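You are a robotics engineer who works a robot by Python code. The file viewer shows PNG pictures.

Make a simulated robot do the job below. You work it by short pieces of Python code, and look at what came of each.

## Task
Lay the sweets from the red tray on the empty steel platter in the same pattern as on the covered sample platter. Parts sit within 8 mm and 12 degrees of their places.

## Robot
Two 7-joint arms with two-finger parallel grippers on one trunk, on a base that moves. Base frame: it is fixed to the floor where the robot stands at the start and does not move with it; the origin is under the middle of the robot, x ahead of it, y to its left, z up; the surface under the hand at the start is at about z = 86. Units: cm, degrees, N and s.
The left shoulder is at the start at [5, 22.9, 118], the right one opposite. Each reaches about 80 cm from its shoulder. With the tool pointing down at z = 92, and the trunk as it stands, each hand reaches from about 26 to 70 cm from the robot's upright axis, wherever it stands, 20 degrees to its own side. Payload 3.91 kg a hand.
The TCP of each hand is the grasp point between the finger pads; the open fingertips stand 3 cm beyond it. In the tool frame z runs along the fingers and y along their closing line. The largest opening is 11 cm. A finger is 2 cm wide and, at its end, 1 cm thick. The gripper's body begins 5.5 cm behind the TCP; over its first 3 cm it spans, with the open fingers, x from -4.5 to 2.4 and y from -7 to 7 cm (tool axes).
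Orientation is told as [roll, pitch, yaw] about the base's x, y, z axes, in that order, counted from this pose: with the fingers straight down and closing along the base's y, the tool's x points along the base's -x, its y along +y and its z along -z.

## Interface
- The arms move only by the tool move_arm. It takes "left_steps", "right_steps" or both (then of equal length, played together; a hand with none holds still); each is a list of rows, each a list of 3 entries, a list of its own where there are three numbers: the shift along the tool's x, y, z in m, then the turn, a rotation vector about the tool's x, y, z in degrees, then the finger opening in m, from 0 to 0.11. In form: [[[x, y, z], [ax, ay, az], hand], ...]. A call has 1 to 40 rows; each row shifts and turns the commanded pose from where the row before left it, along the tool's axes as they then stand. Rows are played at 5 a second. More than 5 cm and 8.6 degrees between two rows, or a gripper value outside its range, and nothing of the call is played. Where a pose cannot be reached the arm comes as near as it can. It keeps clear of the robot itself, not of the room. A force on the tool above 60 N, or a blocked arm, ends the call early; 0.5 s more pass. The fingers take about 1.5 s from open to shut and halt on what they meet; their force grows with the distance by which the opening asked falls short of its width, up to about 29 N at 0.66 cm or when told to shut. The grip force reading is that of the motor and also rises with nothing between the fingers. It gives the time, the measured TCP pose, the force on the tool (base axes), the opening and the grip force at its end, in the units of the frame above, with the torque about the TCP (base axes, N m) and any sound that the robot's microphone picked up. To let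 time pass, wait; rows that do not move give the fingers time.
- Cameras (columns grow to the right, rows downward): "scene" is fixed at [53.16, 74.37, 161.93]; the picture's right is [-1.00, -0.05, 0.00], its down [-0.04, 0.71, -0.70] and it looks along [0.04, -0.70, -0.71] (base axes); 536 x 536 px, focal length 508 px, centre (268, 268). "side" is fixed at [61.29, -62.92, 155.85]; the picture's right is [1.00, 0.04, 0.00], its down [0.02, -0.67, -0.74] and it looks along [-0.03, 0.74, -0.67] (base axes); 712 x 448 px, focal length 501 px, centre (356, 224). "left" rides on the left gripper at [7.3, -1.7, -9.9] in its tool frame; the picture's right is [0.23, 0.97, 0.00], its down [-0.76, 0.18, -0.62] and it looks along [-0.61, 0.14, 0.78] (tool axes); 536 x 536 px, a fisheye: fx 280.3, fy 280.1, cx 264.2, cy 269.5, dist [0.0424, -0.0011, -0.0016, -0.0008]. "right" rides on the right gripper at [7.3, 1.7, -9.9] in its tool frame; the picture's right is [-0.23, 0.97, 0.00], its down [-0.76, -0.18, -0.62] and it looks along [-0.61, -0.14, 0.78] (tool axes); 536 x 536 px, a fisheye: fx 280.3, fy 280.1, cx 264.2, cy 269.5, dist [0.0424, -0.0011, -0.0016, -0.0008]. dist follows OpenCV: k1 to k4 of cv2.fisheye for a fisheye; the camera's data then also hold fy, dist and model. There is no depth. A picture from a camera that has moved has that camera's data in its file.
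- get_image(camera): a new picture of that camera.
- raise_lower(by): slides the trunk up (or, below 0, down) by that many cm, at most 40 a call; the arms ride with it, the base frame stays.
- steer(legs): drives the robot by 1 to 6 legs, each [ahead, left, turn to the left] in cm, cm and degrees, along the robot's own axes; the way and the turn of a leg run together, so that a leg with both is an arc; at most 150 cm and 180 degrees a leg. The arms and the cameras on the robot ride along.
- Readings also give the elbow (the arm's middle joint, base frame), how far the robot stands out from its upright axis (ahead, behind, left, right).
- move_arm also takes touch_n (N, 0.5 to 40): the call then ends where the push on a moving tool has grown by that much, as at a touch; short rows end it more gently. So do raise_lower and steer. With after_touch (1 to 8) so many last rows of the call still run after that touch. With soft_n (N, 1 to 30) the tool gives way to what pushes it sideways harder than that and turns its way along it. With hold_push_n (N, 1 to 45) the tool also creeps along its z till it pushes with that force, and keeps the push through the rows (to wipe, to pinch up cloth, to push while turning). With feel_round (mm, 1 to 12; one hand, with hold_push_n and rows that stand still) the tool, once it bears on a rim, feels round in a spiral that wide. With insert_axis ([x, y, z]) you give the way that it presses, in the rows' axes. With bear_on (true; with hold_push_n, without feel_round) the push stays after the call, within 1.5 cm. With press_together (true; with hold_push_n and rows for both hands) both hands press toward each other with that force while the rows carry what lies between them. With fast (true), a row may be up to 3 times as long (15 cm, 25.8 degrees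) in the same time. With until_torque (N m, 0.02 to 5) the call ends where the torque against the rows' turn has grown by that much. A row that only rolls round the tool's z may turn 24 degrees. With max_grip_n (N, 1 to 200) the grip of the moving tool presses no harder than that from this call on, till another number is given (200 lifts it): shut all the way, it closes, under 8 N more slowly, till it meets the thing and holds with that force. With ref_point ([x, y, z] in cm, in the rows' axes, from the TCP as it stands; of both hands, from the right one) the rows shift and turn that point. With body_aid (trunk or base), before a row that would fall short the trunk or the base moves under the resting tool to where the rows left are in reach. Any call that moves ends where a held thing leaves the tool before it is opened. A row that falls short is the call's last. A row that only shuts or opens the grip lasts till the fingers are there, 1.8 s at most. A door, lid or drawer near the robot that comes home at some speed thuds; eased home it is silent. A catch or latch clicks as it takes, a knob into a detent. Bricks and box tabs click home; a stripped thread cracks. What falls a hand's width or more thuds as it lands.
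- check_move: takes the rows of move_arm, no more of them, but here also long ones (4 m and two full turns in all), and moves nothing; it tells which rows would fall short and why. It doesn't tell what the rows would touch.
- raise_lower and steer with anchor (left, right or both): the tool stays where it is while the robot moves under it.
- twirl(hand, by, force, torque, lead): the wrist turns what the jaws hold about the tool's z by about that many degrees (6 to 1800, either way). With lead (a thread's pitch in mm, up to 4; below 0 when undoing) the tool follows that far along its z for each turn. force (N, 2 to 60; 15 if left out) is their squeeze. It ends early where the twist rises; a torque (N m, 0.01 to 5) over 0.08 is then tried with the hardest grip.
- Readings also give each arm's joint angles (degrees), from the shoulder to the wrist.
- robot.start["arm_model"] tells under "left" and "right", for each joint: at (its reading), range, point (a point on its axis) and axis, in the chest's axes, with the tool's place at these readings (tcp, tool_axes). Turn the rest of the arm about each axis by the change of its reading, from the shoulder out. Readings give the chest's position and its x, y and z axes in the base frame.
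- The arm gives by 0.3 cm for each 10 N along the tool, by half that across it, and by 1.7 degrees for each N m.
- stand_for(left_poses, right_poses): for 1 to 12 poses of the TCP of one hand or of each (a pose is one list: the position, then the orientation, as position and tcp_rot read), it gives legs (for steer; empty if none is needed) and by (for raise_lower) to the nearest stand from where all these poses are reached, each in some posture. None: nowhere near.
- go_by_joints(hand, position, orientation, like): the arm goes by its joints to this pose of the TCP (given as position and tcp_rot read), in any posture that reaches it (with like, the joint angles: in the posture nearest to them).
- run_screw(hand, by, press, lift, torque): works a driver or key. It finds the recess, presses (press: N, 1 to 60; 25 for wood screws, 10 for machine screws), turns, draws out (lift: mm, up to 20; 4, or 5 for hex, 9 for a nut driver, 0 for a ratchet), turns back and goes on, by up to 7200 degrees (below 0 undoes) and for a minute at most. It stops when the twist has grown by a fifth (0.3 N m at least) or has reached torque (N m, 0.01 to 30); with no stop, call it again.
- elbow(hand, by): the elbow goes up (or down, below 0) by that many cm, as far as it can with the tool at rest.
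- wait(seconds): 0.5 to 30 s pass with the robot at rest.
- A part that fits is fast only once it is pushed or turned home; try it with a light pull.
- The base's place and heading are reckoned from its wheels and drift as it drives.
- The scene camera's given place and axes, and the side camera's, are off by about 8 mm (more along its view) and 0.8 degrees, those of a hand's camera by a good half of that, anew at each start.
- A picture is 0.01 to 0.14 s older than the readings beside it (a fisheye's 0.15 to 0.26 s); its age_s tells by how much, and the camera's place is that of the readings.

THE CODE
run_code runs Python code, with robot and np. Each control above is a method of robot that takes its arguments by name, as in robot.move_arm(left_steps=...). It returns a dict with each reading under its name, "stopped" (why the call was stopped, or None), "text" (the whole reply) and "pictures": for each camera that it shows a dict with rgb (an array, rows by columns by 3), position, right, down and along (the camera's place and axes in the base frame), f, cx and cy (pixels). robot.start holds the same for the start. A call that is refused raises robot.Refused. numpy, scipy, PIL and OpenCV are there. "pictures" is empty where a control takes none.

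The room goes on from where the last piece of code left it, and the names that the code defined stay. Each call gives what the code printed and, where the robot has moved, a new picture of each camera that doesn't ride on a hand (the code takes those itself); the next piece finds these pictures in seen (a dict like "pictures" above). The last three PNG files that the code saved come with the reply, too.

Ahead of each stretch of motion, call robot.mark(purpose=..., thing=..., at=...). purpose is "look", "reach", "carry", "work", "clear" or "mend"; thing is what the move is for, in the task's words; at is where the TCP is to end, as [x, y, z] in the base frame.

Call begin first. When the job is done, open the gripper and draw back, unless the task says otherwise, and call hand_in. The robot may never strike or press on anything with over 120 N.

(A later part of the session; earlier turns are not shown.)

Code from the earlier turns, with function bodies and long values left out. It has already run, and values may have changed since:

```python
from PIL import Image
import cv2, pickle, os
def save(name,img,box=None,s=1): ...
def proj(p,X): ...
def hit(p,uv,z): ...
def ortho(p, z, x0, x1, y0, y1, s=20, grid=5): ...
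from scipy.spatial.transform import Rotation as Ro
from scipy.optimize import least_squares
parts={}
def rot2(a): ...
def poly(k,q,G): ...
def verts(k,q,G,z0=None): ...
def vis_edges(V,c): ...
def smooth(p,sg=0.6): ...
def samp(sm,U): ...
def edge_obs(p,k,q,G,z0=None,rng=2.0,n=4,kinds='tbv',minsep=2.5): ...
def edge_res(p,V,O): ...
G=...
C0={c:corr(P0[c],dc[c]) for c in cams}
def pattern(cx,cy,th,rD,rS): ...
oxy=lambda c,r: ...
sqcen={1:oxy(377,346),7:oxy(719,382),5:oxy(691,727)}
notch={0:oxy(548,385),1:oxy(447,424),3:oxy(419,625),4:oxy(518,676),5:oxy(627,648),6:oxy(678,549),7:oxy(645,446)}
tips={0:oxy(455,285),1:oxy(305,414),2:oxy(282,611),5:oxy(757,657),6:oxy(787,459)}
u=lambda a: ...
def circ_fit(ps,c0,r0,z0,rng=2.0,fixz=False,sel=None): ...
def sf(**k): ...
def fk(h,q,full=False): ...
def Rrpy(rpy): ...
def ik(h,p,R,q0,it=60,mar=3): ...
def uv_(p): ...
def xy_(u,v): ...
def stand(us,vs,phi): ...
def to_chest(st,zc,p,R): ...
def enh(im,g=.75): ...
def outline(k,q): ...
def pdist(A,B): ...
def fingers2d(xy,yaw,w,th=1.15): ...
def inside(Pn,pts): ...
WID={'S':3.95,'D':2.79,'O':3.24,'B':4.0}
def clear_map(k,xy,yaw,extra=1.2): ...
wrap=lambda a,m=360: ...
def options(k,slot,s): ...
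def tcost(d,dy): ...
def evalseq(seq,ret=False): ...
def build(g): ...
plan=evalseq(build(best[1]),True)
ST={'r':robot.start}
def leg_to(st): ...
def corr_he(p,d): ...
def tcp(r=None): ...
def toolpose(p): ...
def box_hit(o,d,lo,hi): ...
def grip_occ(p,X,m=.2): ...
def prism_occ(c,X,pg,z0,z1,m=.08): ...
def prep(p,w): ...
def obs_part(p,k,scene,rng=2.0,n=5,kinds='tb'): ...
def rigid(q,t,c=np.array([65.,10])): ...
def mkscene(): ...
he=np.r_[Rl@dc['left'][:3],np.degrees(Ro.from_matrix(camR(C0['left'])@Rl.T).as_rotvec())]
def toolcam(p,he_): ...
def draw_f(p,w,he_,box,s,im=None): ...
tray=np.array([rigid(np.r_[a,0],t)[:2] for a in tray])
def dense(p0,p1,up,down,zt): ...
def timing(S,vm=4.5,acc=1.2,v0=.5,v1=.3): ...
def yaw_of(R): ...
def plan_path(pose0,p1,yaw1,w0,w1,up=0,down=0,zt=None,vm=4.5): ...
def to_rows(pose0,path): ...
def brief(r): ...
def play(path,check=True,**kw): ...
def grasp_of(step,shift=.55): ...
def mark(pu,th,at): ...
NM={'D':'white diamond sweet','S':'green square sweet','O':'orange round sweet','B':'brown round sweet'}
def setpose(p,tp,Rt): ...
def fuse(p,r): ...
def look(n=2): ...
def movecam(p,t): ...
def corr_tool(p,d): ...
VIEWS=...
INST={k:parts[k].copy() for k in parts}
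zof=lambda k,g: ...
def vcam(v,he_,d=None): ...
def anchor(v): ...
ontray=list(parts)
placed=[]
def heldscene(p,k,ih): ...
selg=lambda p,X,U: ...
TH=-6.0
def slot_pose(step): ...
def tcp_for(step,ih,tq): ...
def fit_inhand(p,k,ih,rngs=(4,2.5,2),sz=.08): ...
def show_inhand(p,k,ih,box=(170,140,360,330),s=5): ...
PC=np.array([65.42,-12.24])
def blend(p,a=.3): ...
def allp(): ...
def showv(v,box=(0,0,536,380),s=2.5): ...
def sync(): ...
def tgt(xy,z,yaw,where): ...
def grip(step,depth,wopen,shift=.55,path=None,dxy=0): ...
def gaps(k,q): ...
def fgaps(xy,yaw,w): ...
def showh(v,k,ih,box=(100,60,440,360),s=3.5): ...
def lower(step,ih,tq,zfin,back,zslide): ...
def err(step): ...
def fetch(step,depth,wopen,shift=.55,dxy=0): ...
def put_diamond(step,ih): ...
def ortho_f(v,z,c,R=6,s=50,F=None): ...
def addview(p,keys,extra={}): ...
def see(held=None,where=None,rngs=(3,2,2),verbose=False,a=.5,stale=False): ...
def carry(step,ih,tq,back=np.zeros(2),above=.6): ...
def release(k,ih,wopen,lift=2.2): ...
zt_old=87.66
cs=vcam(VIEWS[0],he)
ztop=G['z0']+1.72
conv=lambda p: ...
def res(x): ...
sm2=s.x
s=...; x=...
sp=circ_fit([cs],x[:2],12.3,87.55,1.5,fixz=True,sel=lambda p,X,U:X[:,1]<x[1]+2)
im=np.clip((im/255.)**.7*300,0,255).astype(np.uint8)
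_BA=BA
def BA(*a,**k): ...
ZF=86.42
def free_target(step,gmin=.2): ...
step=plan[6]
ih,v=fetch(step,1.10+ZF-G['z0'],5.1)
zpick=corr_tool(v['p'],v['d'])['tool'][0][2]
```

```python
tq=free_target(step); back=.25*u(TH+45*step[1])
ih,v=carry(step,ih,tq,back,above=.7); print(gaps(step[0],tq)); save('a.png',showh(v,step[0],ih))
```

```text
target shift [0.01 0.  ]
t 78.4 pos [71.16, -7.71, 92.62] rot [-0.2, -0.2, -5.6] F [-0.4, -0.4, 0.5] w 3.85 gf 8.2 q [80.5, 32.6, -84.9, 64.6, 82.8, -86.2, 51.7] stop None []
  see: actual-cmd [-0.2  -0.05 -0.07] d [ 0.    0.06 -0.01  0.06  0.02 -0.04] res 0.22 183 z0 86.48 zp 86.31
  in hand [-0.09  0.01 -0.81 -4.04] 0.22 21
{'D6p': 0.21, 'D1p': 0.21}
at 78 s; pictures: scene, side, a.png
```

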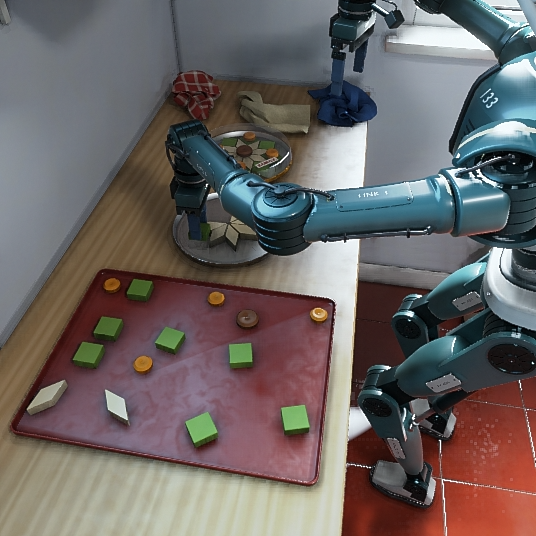

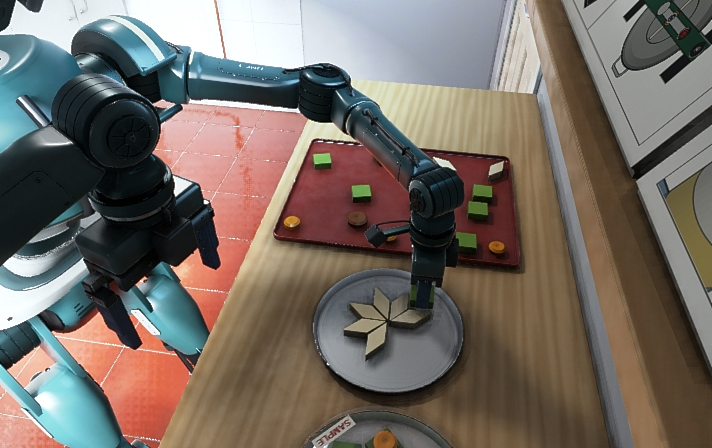

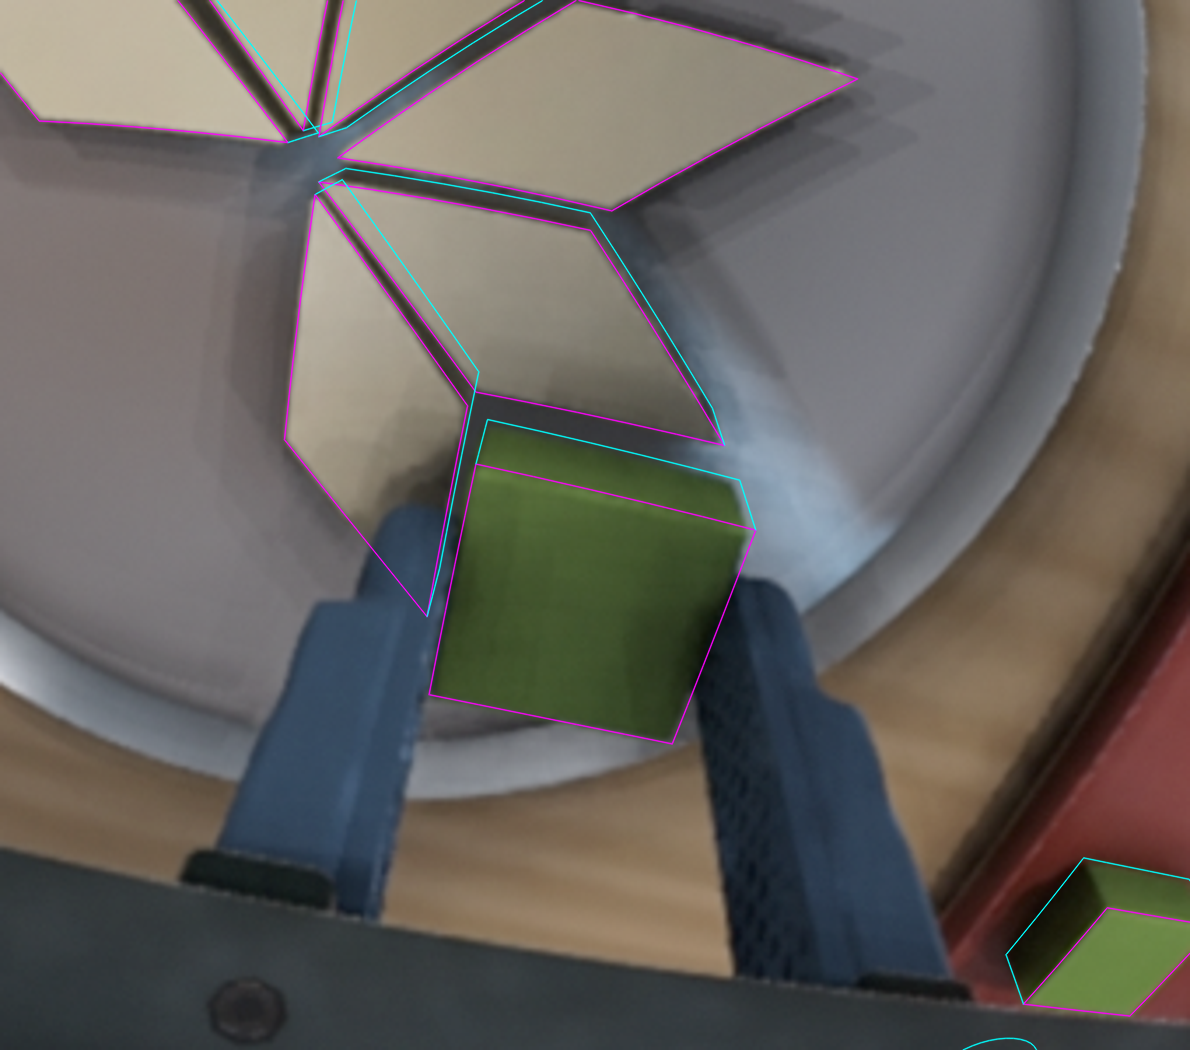

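```python
ih[2]=-.3
def lower_path(step,ih,tq,zfin,back,zslide):
    xy,y=tcp_for(step,ih,tq); p=np.r_[xy,zfin]; p0,Ra=ST['cmd']; Rb=Rrpy([0,0,y]); H=p0[2]-p[2]
    path=[]; rv=Ro.from_matrix(Ra.T@Rb).as_rotvec(); ss=lambda t:(lambda t:t*t*(3-2*t))(np.clip(t,0,1))
    for s in timing(H,.4,.15,.25,.08):
        z=p0[2]-s; f=ss(s/.5); g=ss((zslide-(z-p[2]))/(zslide-.03))
        path.append((np.r_[p0[:2]+f*(p[:2]+back-p0[:2])-g*back,z],Ra@Ro.from_rotvec(rv*f).as_matrix(),0))
    return path
ztop=ZF+1.72+3
path=lower_path(step,ih,tq,ztop+.15,back,.7); p,R,_=path[-1]
path+=[(p-[0,0,.07*i],R,0) for i in range(1,7)]; path+=[(path[-1][0]+[0,0,.1],R,0)]
r=play(path,touch_n=1.5,after_touch=1); print(p,ztop)
L=look(); print(L['tool'][0]); save('a.png',enh(L['rgb']),(130,100,400,340),4)
```

```text
t 81.0 pos [71.16, -7.69, 91.33] rot [0.2, 0.3, -5.5] F [0.8, -0.8, -0.4] w 3.85 gf 8.2 q [79.2, 31.5, -85.0, 62.5, 82.4, -85.5, 50.9] stop None []
[71.10942422 -7.72128787 91.29      ] 91.14
[71.14908505 -7.68871246 91.38559949]
at 81 s; pictures: scene, side, a.png
```

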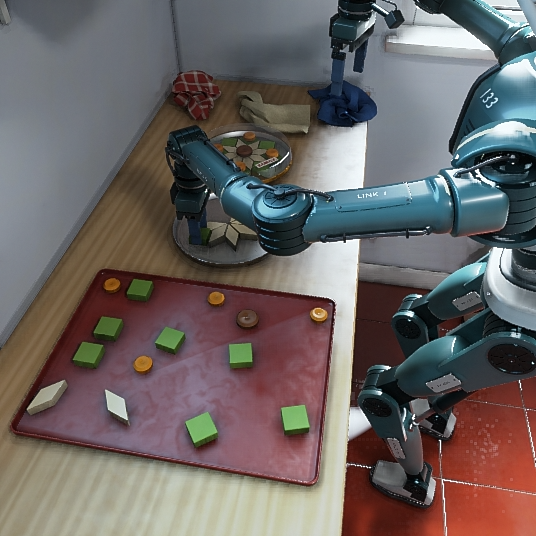

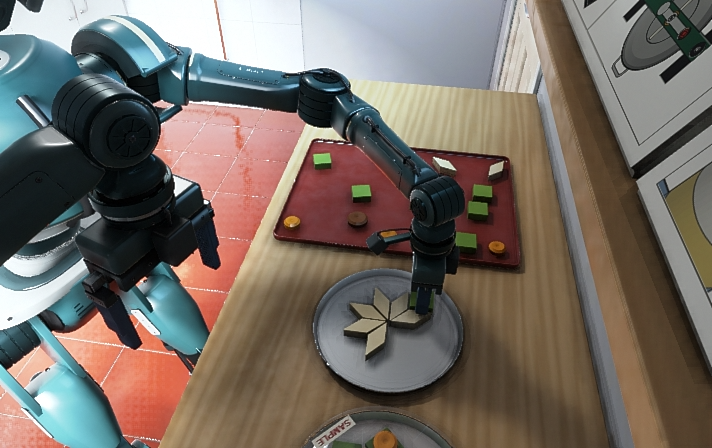

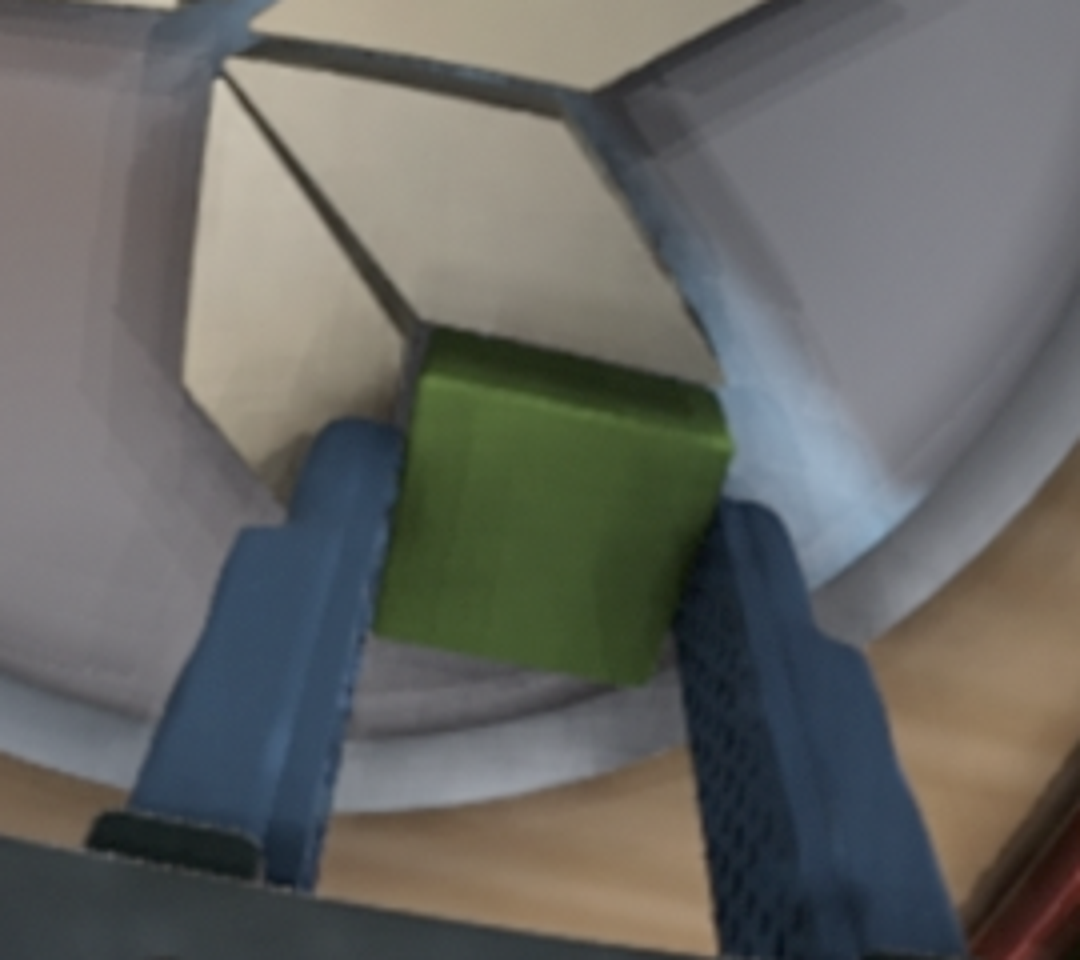

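```python
print([l for l in r['text'].split('\n') if not l.startswith(('left','right','chest','trunk','robot','stands'))])
ST['cmd']=(np.array([71.12,-7.71,91.35]),ST['cmd'][1])
v=release(step[0],ih,4.5,lift=1.5); err(step); save('a.png',showv(v,(80,40,480,340),3))
print([l for l in ST['r']['text'].split('\n') if not l.startswith(('left','right','chest','trunk','robot','stands'))])
for s_ in plan[:6]: err(s_)
```

```text
['clock: 81.0', 'a touch in row 8; it went on from row 13']
t 82.3 pos [71.17, -7.76, 92.91] rot [0.2, 0.3, -5.5] F [0.1, -0.2, -0.3] w 4.43 gf 0.1 q [80.4, 31.9, -84.4, 63.3, 82.7, -87.2, 51.2] stop None []
  see: actual-cmd [ 0.04 -0.    0.03] d [-0.04  0.04 -0.13  0.01  0.03 -0.  ] res 0.2 188 z0 86.48 zp 86.30
  placed S5 error [0.02 0.06] 0.1 gaps {'D6p': 0.21, 'D1p': 0.28}
['clock: 82.3']
  placed D4 error [-0.08  0.11] -1.0 gaps {'D5p': 0.19, 'D2p': 0.28, 'D1p': 0.41}
  placed D5 error [-0.01 -0.01] -0.3 gaps {'D4p': 0.19, 'D2p': 0.43, 'D3p': 0.36}
  placed D2 error [-0.03  0.04] 0.8 gaps {'D4p': 0.28, 'D5p': 0.43, 'D6p': 0.51}
  placed D3 error [0.01 0.06] 0.4 gaps {'D5p': 0.36, 'D6p': 0.35, 'D1p': 0.59}
  placed D6 error [ 0.03 -0.13] 1.0 gaps {'D2p': 0.51, 'D3p': 0.35, 'D1p': 0.16, 'S5p': 0.21}
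  placed D1 error [0.09 0.02] -0.1 gaps {'D4p': 0.41, 'D3p': 0.59, 'D6p': 0.16, 'S5p': 0.28}
at 82 s; pictures: scene, side, a.png
```

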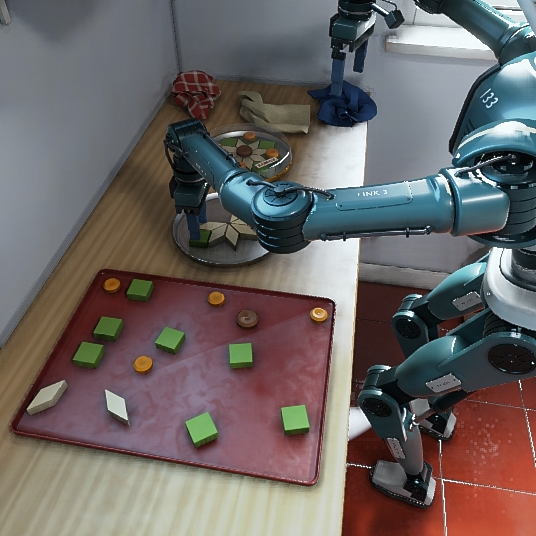

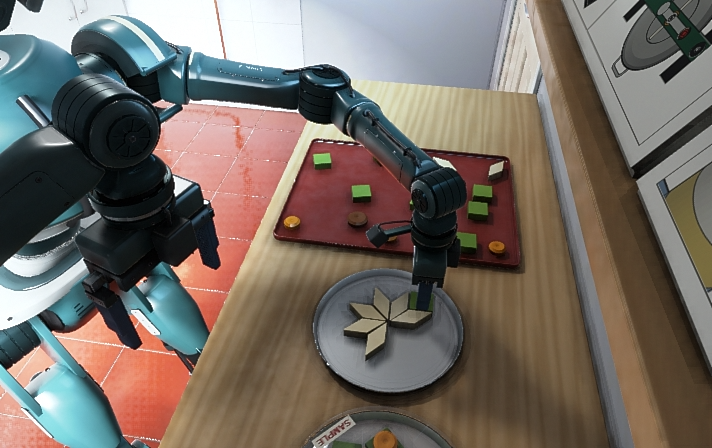

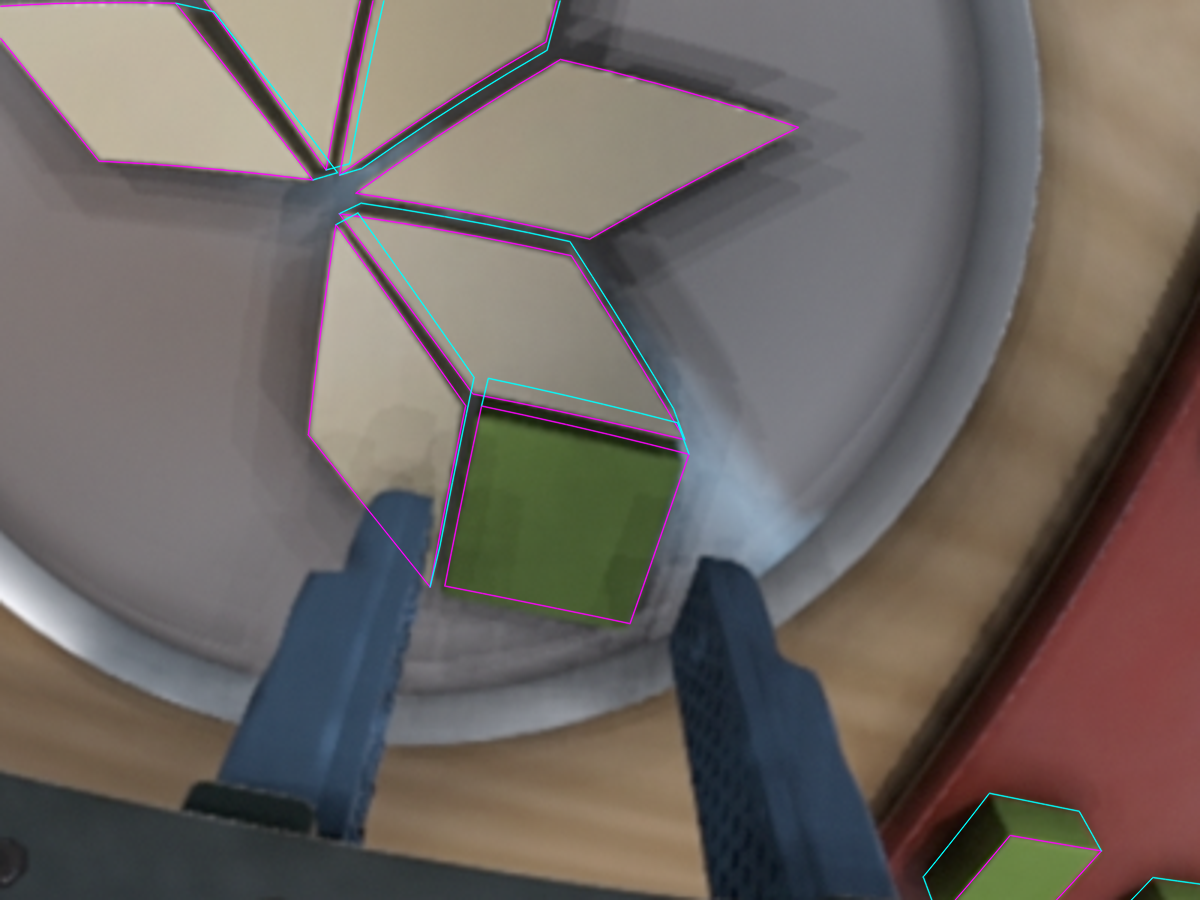

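```python
def find_edge_g(p,U,N,rng,wv):
    sm=smooth(p); ts=np.arange(-rng-.5,rng+.51,.25); Tn=np.stack([-N[:,1],N[:,0]],-1)
    I=(sum(samp(sm,U[:,None,:]+ts[None,:,None]*N[:,None,:]+o*Tn[:,None,:]) for o in (-1,0,1))/3)@wv
    g=I[:,:-4]-I[:,4:]; t=ts[2:-2]; w=g*np.exp(-.5*(t/(2*rng))**2); i=w.argmax(1); ok=(i>0)&(i<len(t)-1); ii=np.clip(i,1,len(t)-2); n=np.arange(len(U))
    a,b,c=g[n,ii-1],g[n,ii],g[n,ii+1]; den=a-2*b+c
    off=np.clip(np.where(den<-1e-6,.5*(a-c)/np.minimum(den,-1e-6),0),-1,1)
    return U+N*(t[ii]+.25*off)[:,None], ok&(b>2.5), b
_edge_obs=edge_obs
def edge_obs(p,k,q,G,z0=None,rng=2.0,n=4,kinds='tbv',minsep=2.5):
    if not (k[0]=='S' and p.get('model')=='fisheye'): return _edge_obs(p,k,q,G,z0,rng,n,kinds if not k.endswith('p') else 't',minsep)
    V=verts(k,q,G,z0); E,fv=vis_edges(V,p['position']); O=[]; C=proj(p,V[:4].mean(0))
    for i,j,t in E:
        if t!='t': continue
        ts=np.linspace(.15,.85,n); X=V[i]+ts[:,None]*(V[j]-V[i]); U=proj(p,X); D=proj(p,X+.01*(V[j]-V[i]))-U
        D/=np.linalg.norm(D,axis=1,keepdims=True); N=np.stack([D[:,1],-D[:,0]],-1); N*=np.sign(((U-C)*N).sum(1))[:,None]
        X2=X.copy(); X2[:,2]=V[4,2]; sep=np.abs(((proj(p,X2)-U)*N).sum(1)).mean()
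        if fv[i]>0 and sep<minsep and not k.endswith('p'): continue
        M,ok,g=find_edge_g(p,U,N,rng,np.array([0,1,-.3]) if fv[i]>0 and sep>=minsep and not k.endswith('p') else np.array([-.35,1,-.65]))
        ok&=(U.min(1)>3)&(U.max(1)<532)
        for a in np.where(ok)[0]: O.append((i,j,ts[a],*M[a],*N[a],1.0))
    return np.array(O).reshape(-1,8)
BA((5,3,2),reobs=[v]); err(step); save('a.png',showv(v,(150,100,380,300),4))
vh=VIEWS[-2]; print(fit_inhand(vh['p'],'S5',np.array([0,0,0,-4.1]),sz=.02),fit_inhand(VIEWS[-3]['p'],'S5',np.array([0,0,0,-4.1]),sz=.02))
```

```text
he [ 0.03 -0.08  0.26 -0.07  0.27  0.27] sd [0.02 0.02 0.05 0.04 0.05 0.05]
{'aS': (3.874, 0.005), 'aD': (3.895, 0.007), 'hS': (1.692, 0.009), 'hD': (1.727, 0.009), 'z0': (86.474, 0.051), 'zp': (86.322, 0.061), 'dw': (0.193, 0.037), 'fx': (0.946, 0.014)}
[-0.    0.03 -0.01 -0.02 -0.03  0.03] 0.12 78
[-0.02 -0.13  0.01 -0.03  0.02  0.01] 0.2 181
[ 0.03  0.03 -0.2  -0.01  0.   -0.02] 0.22 181
[ 0.01 -0.02 -0.09  0.    0.02 -0.03] 0.15 76
[ 0.01  0.05 -0.01  0.06  0.02 -0.03] 0.21 183
[-0.04  0.04 -0.12  0.01  0.03 -0.01] 0.19 183
  placed S5 error [0.2  0.01] 0.3 gaps {'D6p': 0.4, 'D1p': 0.23}
(array([-0.06274135, -0.00573306, -0.06977124, -4.09039221]), np.float64(0.2121767359248156), 20) (array([-0.0913013 , -0.02546457, -0.28721555, -4.01146157]), np.float64(0.14389893394581774), 20)
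at 82 s; pictures: a.png
```

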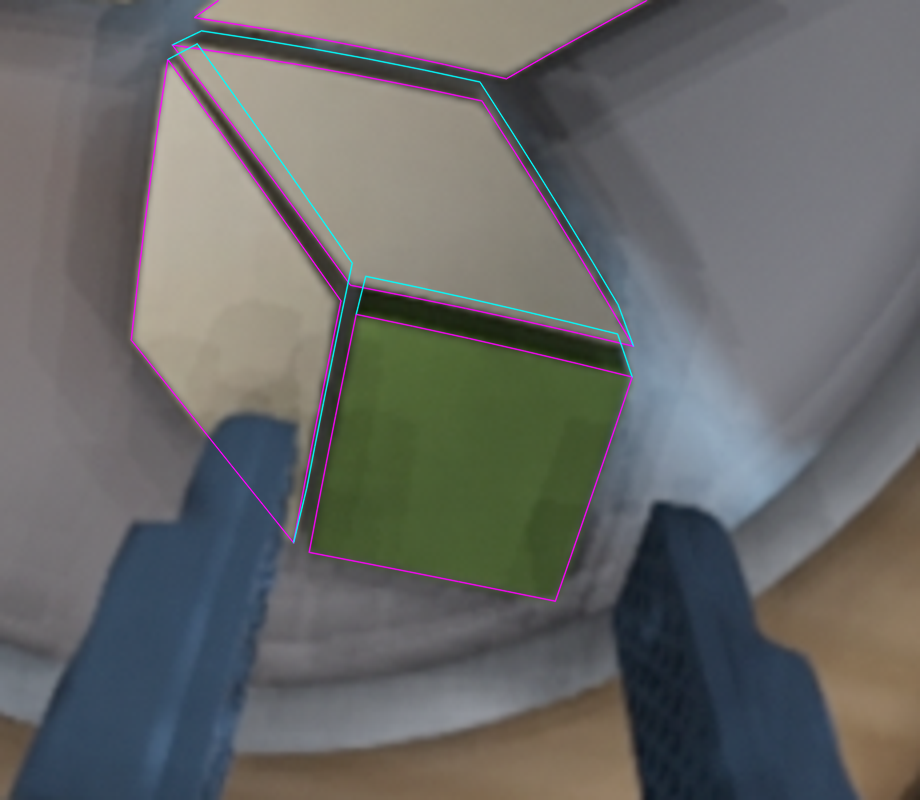

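```python
ZTOP=91.25  # TCP height at which a fingertip meets the tops, as felt
def put_shallow(step,ih,tq=None,back=None,gmin=.2):
    k=step[0]; tq=free_target(step,gmin) if tq is None else tq
    if back is None: back=.22*u(TH+45*step[1])
    ih,v=carry(step,ih,tq,back,above=.7); ST['hold']=(step,ih,tq,back,v)
    assert ST['r']['left_grip_width']>2.3
    if k[0]=='S': ih[2]*=.3
    path=lower_path(step,ih,tq,ZTOP+.12,back,.7)
    r=play(path,touch_n=2.0)
    if r['stopped']:
        dz=tcp(r)[0][2]-ZTOP; print('  stopped at',dz)
        if dz>.25: raise RuntimeError('stopped early')
        ST['cmd']=(np.r_[path[-1][0][:2],tcp(r)[0][2]],path[-1][1]); play([(ST['cmd'][0]+[0,0,.08],ST['cmd'][1],0)])
    v=release(k,ih,WID[k[0]]+.55,lift=1.6); BA((4,2.5,2),reobs=[v],verbose=False); err(step); return v
def do_square(step,name='a.png',wopen=5.1):
    ih,v=fetch(step,ZTOP-.53-3-G['z0'],wopen); assert 3.6<ST['r']['left_grip_width']<4.1
    v=put_shallow(step,ih); save(name,showv(v,(60,20,500,350),2.5)); return v
v=do_square(plan[7],'a.png'); v=do_square(plan[8],'b.png')
```

```text
t 86.1 pos [72.65, 19.5, 90.77] rot [-0.1, -0.1, -18.9] F [-0.7, 0.2, 0.3] w 3.87 gf 8.0 q [76.0, 67.3, -85.0, 74.5, 87.0, -80.8, 13.9] stop None []
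  see: actual-cmd [0.09 0.16 0.08] d [ 0.02  0.    0.    0.   -0.   -0.01] res 0.12 30 z0 86.47 zp 86.32
  in hand [ 0.    0.    0.   -4.33] [-0.13 -0.01  0.17 -4.32] 0.09 20
  target shift [0. 0.]
t 88.8 pos [66.4, -5.12, 92.78] rot [-0.1, 0.0, -51.2] F [0.1, -0.1, 0.0] w 3.84 gf 8.2 q [79.7, 41.8, -85.0, 82.7, 82.7, -87.2, 15.2] stop None []
  see: actual-cmd [ 0.06 -0.12 -0.2 ] d [0.03 0.09 0.04 0.04 0.02 0.01] res 0.21 101 z0 86.48 zp 86.36
  in hand [-0.14 -0.02  0.17 -4.32] 0.12 20
t 90.5 pos [66.3, -5.2, 91.34] rot [-0.1, 0.0, -51.2] F [-0.3, 0.6, 0.0] w 3.84 gf 8.2 q [78.1, 41.4, -85.3, 82.1, 81.7, -85.6, 15.1] stop None []
t 91.7 pos [66.44, -5.27, 93.05] rot [-0.1, 0.0, -51.2] F [-0.3, -0.1, 0.5] w 4.48 gf 0.0 q [79.5, 41.6, -84.4, 82.6, 82.4, -87.5, 15.2] stop None []
  see: actual-cmd [ 0.06 -0.12  0.1 ] d [-0.04 -0.   -0.35 -0.    0.02 -0.01] res 0.17 124 z0 86.48 zp 86.37
  placed S4 error [ 0.08 -0.03] -0.2 gaps {'D3p': 0.26, 'D6p': 0.24, 'S5p': 0.49}
t 96.3 pos [64.49, 35.81, 90.96] rot [0.2, 0.1, -59.8] F [0.0, -0.1, -0.3] w 3.85 gf 8.6 q [70.7, 93.0, -86.5, 84.8, 92.4, -74.4, -42.7] stop None []
  see: actual-cmd [-0.11 -0.07  0.26] d [ 0.   -0.01 -0.01  0.01 -0.01  0.02] res 0.14 16 z0 86.48 zp 86.37
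  in hand [ 0.   0.   0.  -4.5] [-0.03 -0.02  0.1  -4.43] 0.16 20
  target shift [-0.09  0.11]
t 100.0 pos [58.01, -11.36, 93.08] rot [-0.5, 0.0, -51.3] F [-0.5, 0.4, -0.8] w 3.87 gf 8.2 q [77.9, 35.6, -84.4, 94.3, 80.5, -89.2, 32.6] stop None []
  see: actual-cmd [-0.07  0.   -0.07] d [-0.02 -0.01 -0.02  0.   -0.    0.01] res 0.15 76 z0 86.48 zp 86.37
  in hand [-0.05 -0.03  0.15 -4.43] 0.14 19
t 101.5 pos [58.32, -11.39, 91.25] rot [0.1, -0.2, -51.0] F [-0.2, 0.7, -1.0] w 3.87 gf 8.6 q [77.8, 35.4, -86.9, 93.4, 79.7, -86.5, 32.7] stop None []
t 102.7 pos [58.28, -11.51, 92.74] rot [0.0, -0.2, -50.8] F [0.4, 0.1, -0.6] w 4.48 gf 0.0 q [79.0, 35.4, -86.0, 93.8, 80.8, -88.1, 33.0] stop None []
  see: actual-cmd [-0.    0.   -0.16] d [-0.02  0.08 -0.27 -0.   -0.02  0.06] res 0.15 112 z0 86.48 zp 86.39
  placed S6 error [-0.    0.05] 0.2 gaps {'D4p': 0.1, 'D5p': 0.19}
at 103 s; pictures: scene, side, a.png, b.png
```

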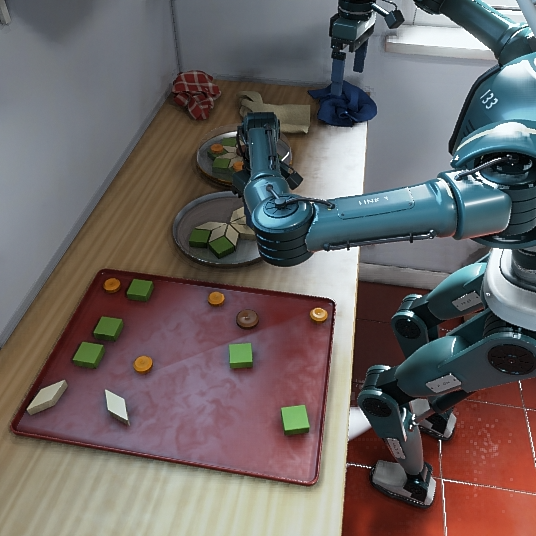

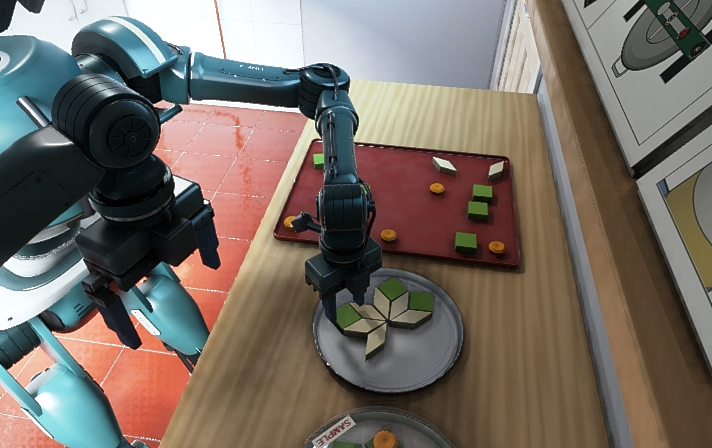

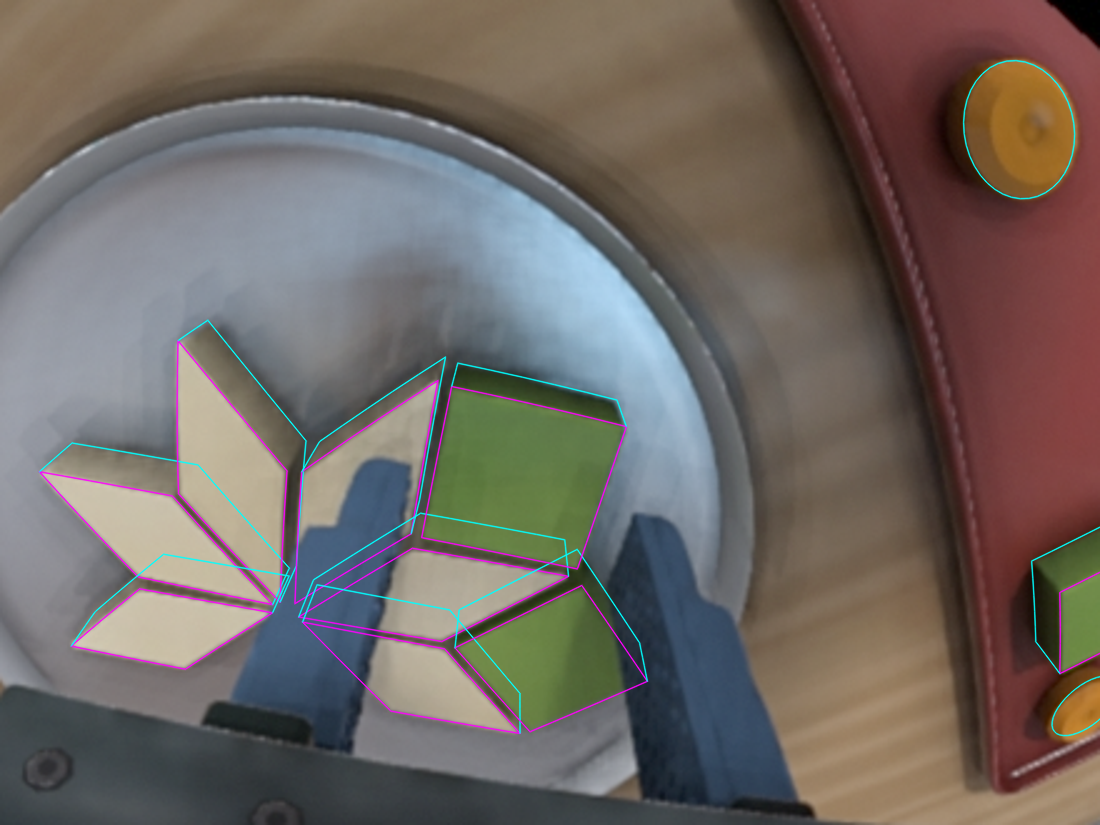

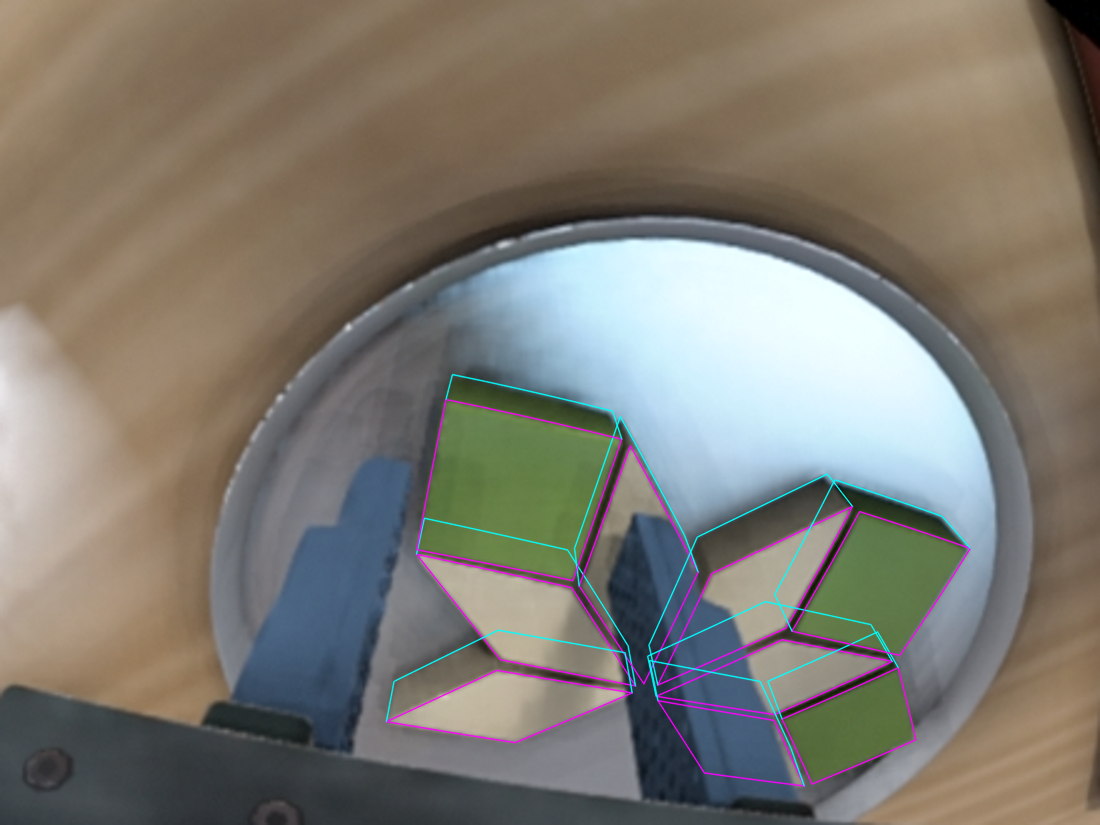

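```python
def grip(step,depth,wopen,shift=.55,path=None,dxy=0):
    k=step[0]; xy,yaw=grasp_of(step,shift); xy=xy+dxy; z=G['z0']+3+depth; p=np.r_[xy,z]
    if path is None: path=plan_path(ST['cmd'],p,yaw,wopen,wopen,down=min(1.6,(ST['cmd'][0][2]-p[2])*.6),vm=2)
    else: path=path(p,yaw)
    play(path+path[-1:])
    L=fuse(prep(robot.get_image(camera='left')['pictures']['left'],wopen),ST['r']); e=blend(L,.8); R=path[-1][1]
    fix=[(p,R,wopen)] if np.abs(e).max()>.12 else []
    print('  before closing',e.round(2))
    if not fix: p,R=ST['cmd']
    r=play(fix+[(p,R,0.0)],max_grip_n=10)
    ontray.remove(k); q=parts[k]
    ih=np.r_[(rot2(-yaw)@(q[:2]-p[:2]))[0],0,wrap(q[2]-yaw,180 if k[0]=='D' else 90),-3-depth]
    if k[0]=='D': ih[2]=22.5*np.sign(ih[2])
    else: ih[2]=0
    v=see((k,ih),'tray'); ih[3]=G['z0']-corr_tool(v['p'],v['d'])['tool'][0][2]
    if k[0] in 'SD':
        f=fit_inhand(v['p'],k,ih); print('  in hand',ih.round(2),f[0].round(2),round(f[1],2),f[2]); ih=f[0]
    return ih,v
v=do_square(plan[9],'a.png'); v=do_square(plan[10],'b.png')
```

```text
t 106.2 pos [50.44, 33.62, 90.76] rot [0.3, -0.1, 10.6] F [-0.8, -0.1, 0.1] w 5.05 gf 0.1 q [72.9, 114.9, -95.7, 118.3, 85.8, -68.0, 40.2] stop None []
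  before closing [ 0.1  -0.03  0.14]
t 107.6 pos [50.38, 33.69, 90.8] rot [-0.1, -0.1, 10.6] F [0.5, 0.1, -0.3] w 3.87 gf 8.6 q [72.9, 115.1, -96.0, 118.3, 86.1, -67.5, 39.8] stop None []
  see: actual-cmd [0.03 0.05 0.  ] d [-0.03  0.   -0.08  0.02  0.01 -0.01] res 0.04 13 z0 86.49 zp 86.39
  in hand [ 0.    0.    0.   -4.23] [-0.11 -0.02  0.13 -4.17] 0.15 20
  target shift [0. 0.]
t 111.1 pos [61.05, -6.53, 93.05] rot [-0.1, 0.3, -5.8] F [-0.1, 0.3, -0.1] w 3.86 gf 8.7 q [76.5, 43.0, -82.5, 94.3, 80.4, -89.0, 70.5] stop None []
  see: actual-cmd [0.16 0.01 0.14] d [-0.04  0.03 -0.01  0.02 -0.01  0.04] res 0.19 119 z0 86.49 zp 86.39
  in hand [-0.13 -0.01  0.13 -4.16] 0.14 14
t 112.6 pos [61.06, -6.82, 91.49] rot [0.0, -0.1, -6.3] F [-0.1, -0.5, 0.1] w 3.86 gf 8.2 q [74.9, 42.3, -83.2, 93.7, 78.6, -87.2, 70.2] stop None []
t 113.8 pos [60.92, -6.77, 93.17] rot [0.0, -0.2, -6.3] F [0.0, 0.3, 0.7] w 4.45 gf 0.1 q [78.4, 42.8, -84.5, 94.8, 81.2, -88.3, 70.9] stop None []
  see: actual-cmd [-0.12 -0.08  0.18] d [ 0.05  0.03 -0.26 -0.01 -0.02  0.05] res 0.18 149 z0 86.48 zp 86.39
  placed S8 error [ 0.02 -0.06] -0.3 gaps {'D5p': 0.23, 'D3p': 0.19, 'S4p': 0.46, 'S6p': 0.37}
t 116.7 pos [59.89, 22.21, 90.51] rot [0.0, 0.0, 7.6] F [-0.5, -0.1, 0.0] w 5.07 gf 0.0 q [67.1, 88.8, -82.4, 108.0, 84.8, -75.7, 52.9] stop None []
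  before closing [ 0.09  0.21 -0.17]
t 118.1 pos [59.8, 21.92, 90.73] rot [0.0, 0.0, 7.5] F [-0.1, -1.4, 0.2] w 3.88 gf 8.3 q [67.2, 88.8, -82.2, 108.4, 84.8, -76.0, 53.3] stop None []
  see: nothing to fit [ 0.02 -0.05  0.06]
  in hand [ 0.   0.   0.  -4.3] [-0.03 -0.02 -0.39 -4.27] 0.13 20
  target shift [0. 0.]
t 121.4 pos [59.45, -17.04, 92.77] rot [0.0, 0.3, -5.5] F [0.4, -0.3, -0.4] w 3.82 gf 8.2 q [79.2, 24.5, -84.6, 80.9, 80.3, -89.4, 76.0] stop None []
  see: actual-cmd [-0.39 -0.2  -0.13] d [-0.03 -0.04  0.08  0.07 -0.01  0.03] res 0.22 100 z0 86.48 zp 86.39
  in hand [-0.08  0.    0.05 -4.26] 0.21 18
t 123.0 pos [59.89, -16.69, 91.47] rot [0.0, 0.1, -6.0] F [0.2, -0.1, -0.5] w 3.82 gf 8.2 q [77.8, 24.8, -85.0, 79.7, 79.3, -87.9, 74.1] stop None []
t 124.2 pos [59.75, -16.84, 92.97] rot [0.0, 0.1, -6.0] F [0.3, -0.7, -0.1] w 4.44 gf 0.1 q [79.1, 24.8, -84.0, 80.4, 80.2, -89.8, 74.6] stop None []
  see: actual-cmd [-0.2  -0.09  0.1 ] d [-0.06 -0.05 -0.27  0.06  0.01 -0.02] res 0.19 138 z0 86.48 zp 86.40
  placed S7 error [0.02 0.04] -0.0 gaps {'D4p': 0.31, 'D2p': 0.19, 'S6p': 0.43}
at 124 s; pictures: scene, side, a.png, b.png
```

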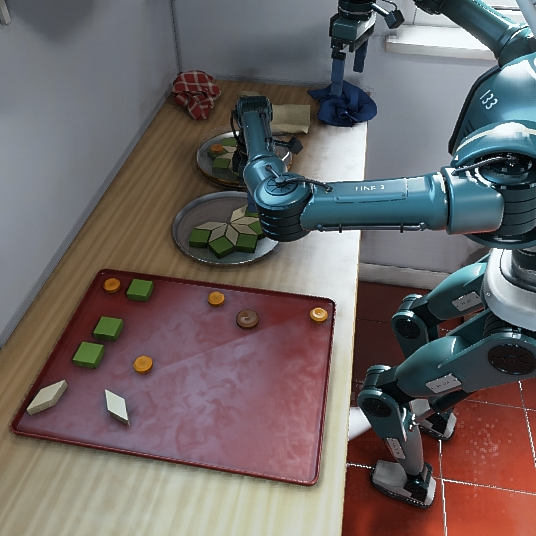

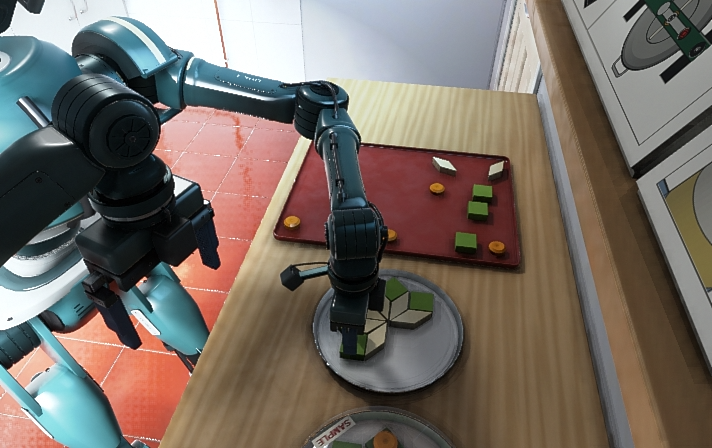

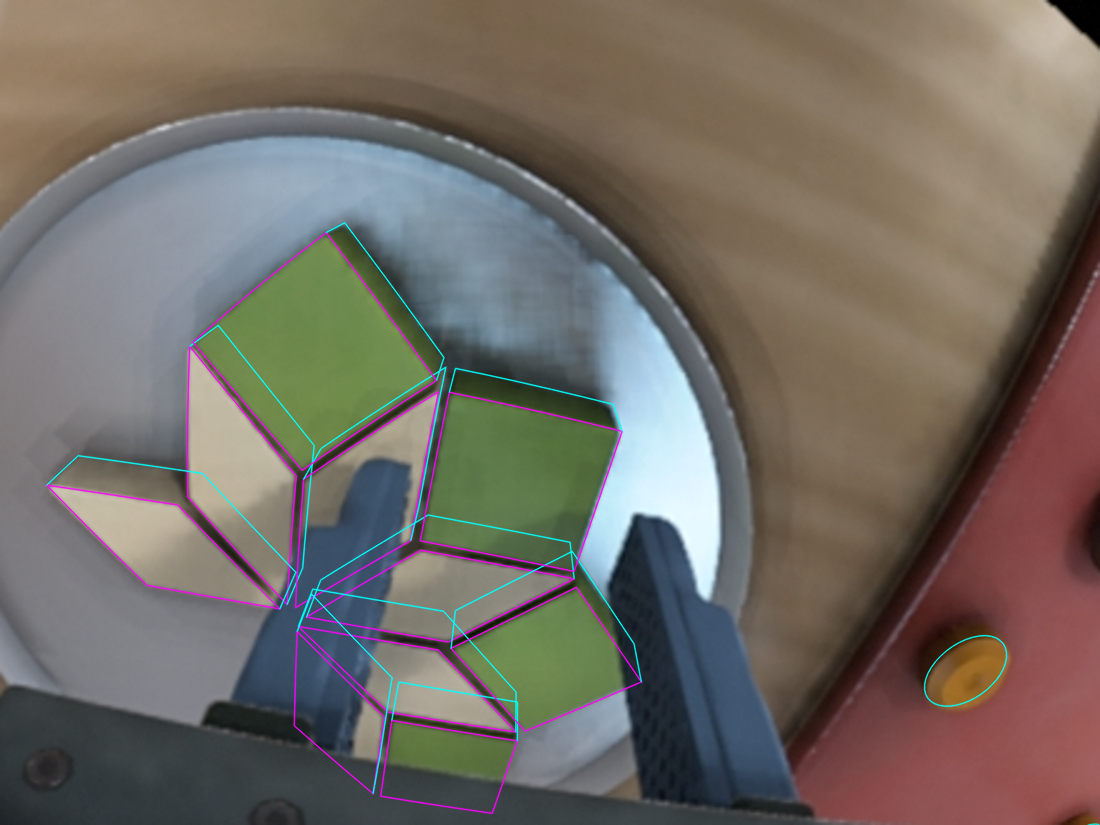

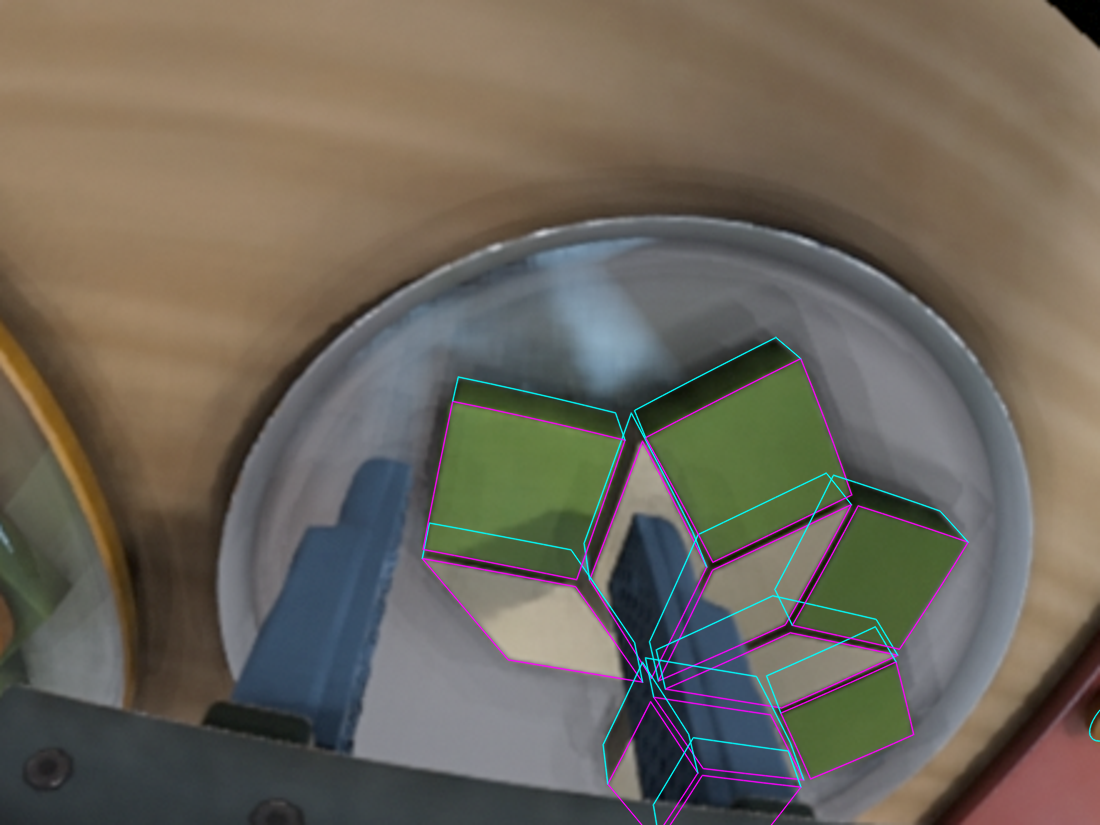

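```python
def views_of(k,maxd=45):
    out=[]
    for v in VIEWS[3:]:
        if k not in v['keys'] and v is not VIEWS[3] and v is not VIEWS[4]: continue
        p=vcam(v,he); X=np.r_[parts[k][:2],G['z0']+1]; U=proj(p,X); A=np.linspace(0,6.28,8); ring=X+2.2*np.c_[np.cos(A),np.sin(A),0*A]
        if np.linalg.norm(X-p['position'])<maxd and np.hypot(*(U-[264,269]))<270 and U.min()>25 and U.max()<510 and grip_occ(p,ring).sum()<=1 and U[1]<340: out.append((np.linalg.norm(X-p['position']),v,p,U))
    return sorted(out,key=lambda a:a[0])
rows=[]
for k in ['O1','O2','O3','O4','B']:
    vs=views_of(k,70)[:5]; row=[]
    for d,v,p,U in vs:
        h=int(280*3/d); c=Image.fromarray(enh(p['rgb'])).crop((int(U[0])-h,int(U[1])-h,int(U[0])+h,int(U[1])+h)).resize((240,240),Image.BICUBIC); row.append(np.array(c))
    print(k,[round(a[0]) for a in vs]); row+=[np.zeros((240,240,3),np.uint8)]*(5-len(row)); rows.append(np.hstack(row))
save('a.png',np.vstack(rows))
```

```text
O1 [31, 31, 57]
O2 [13, 17, 22, 26, 26]
O3 [17, 19, 37]
O4 [20]
B [14, 21, 33, 41]
at 124 s; pictures: a.png
```

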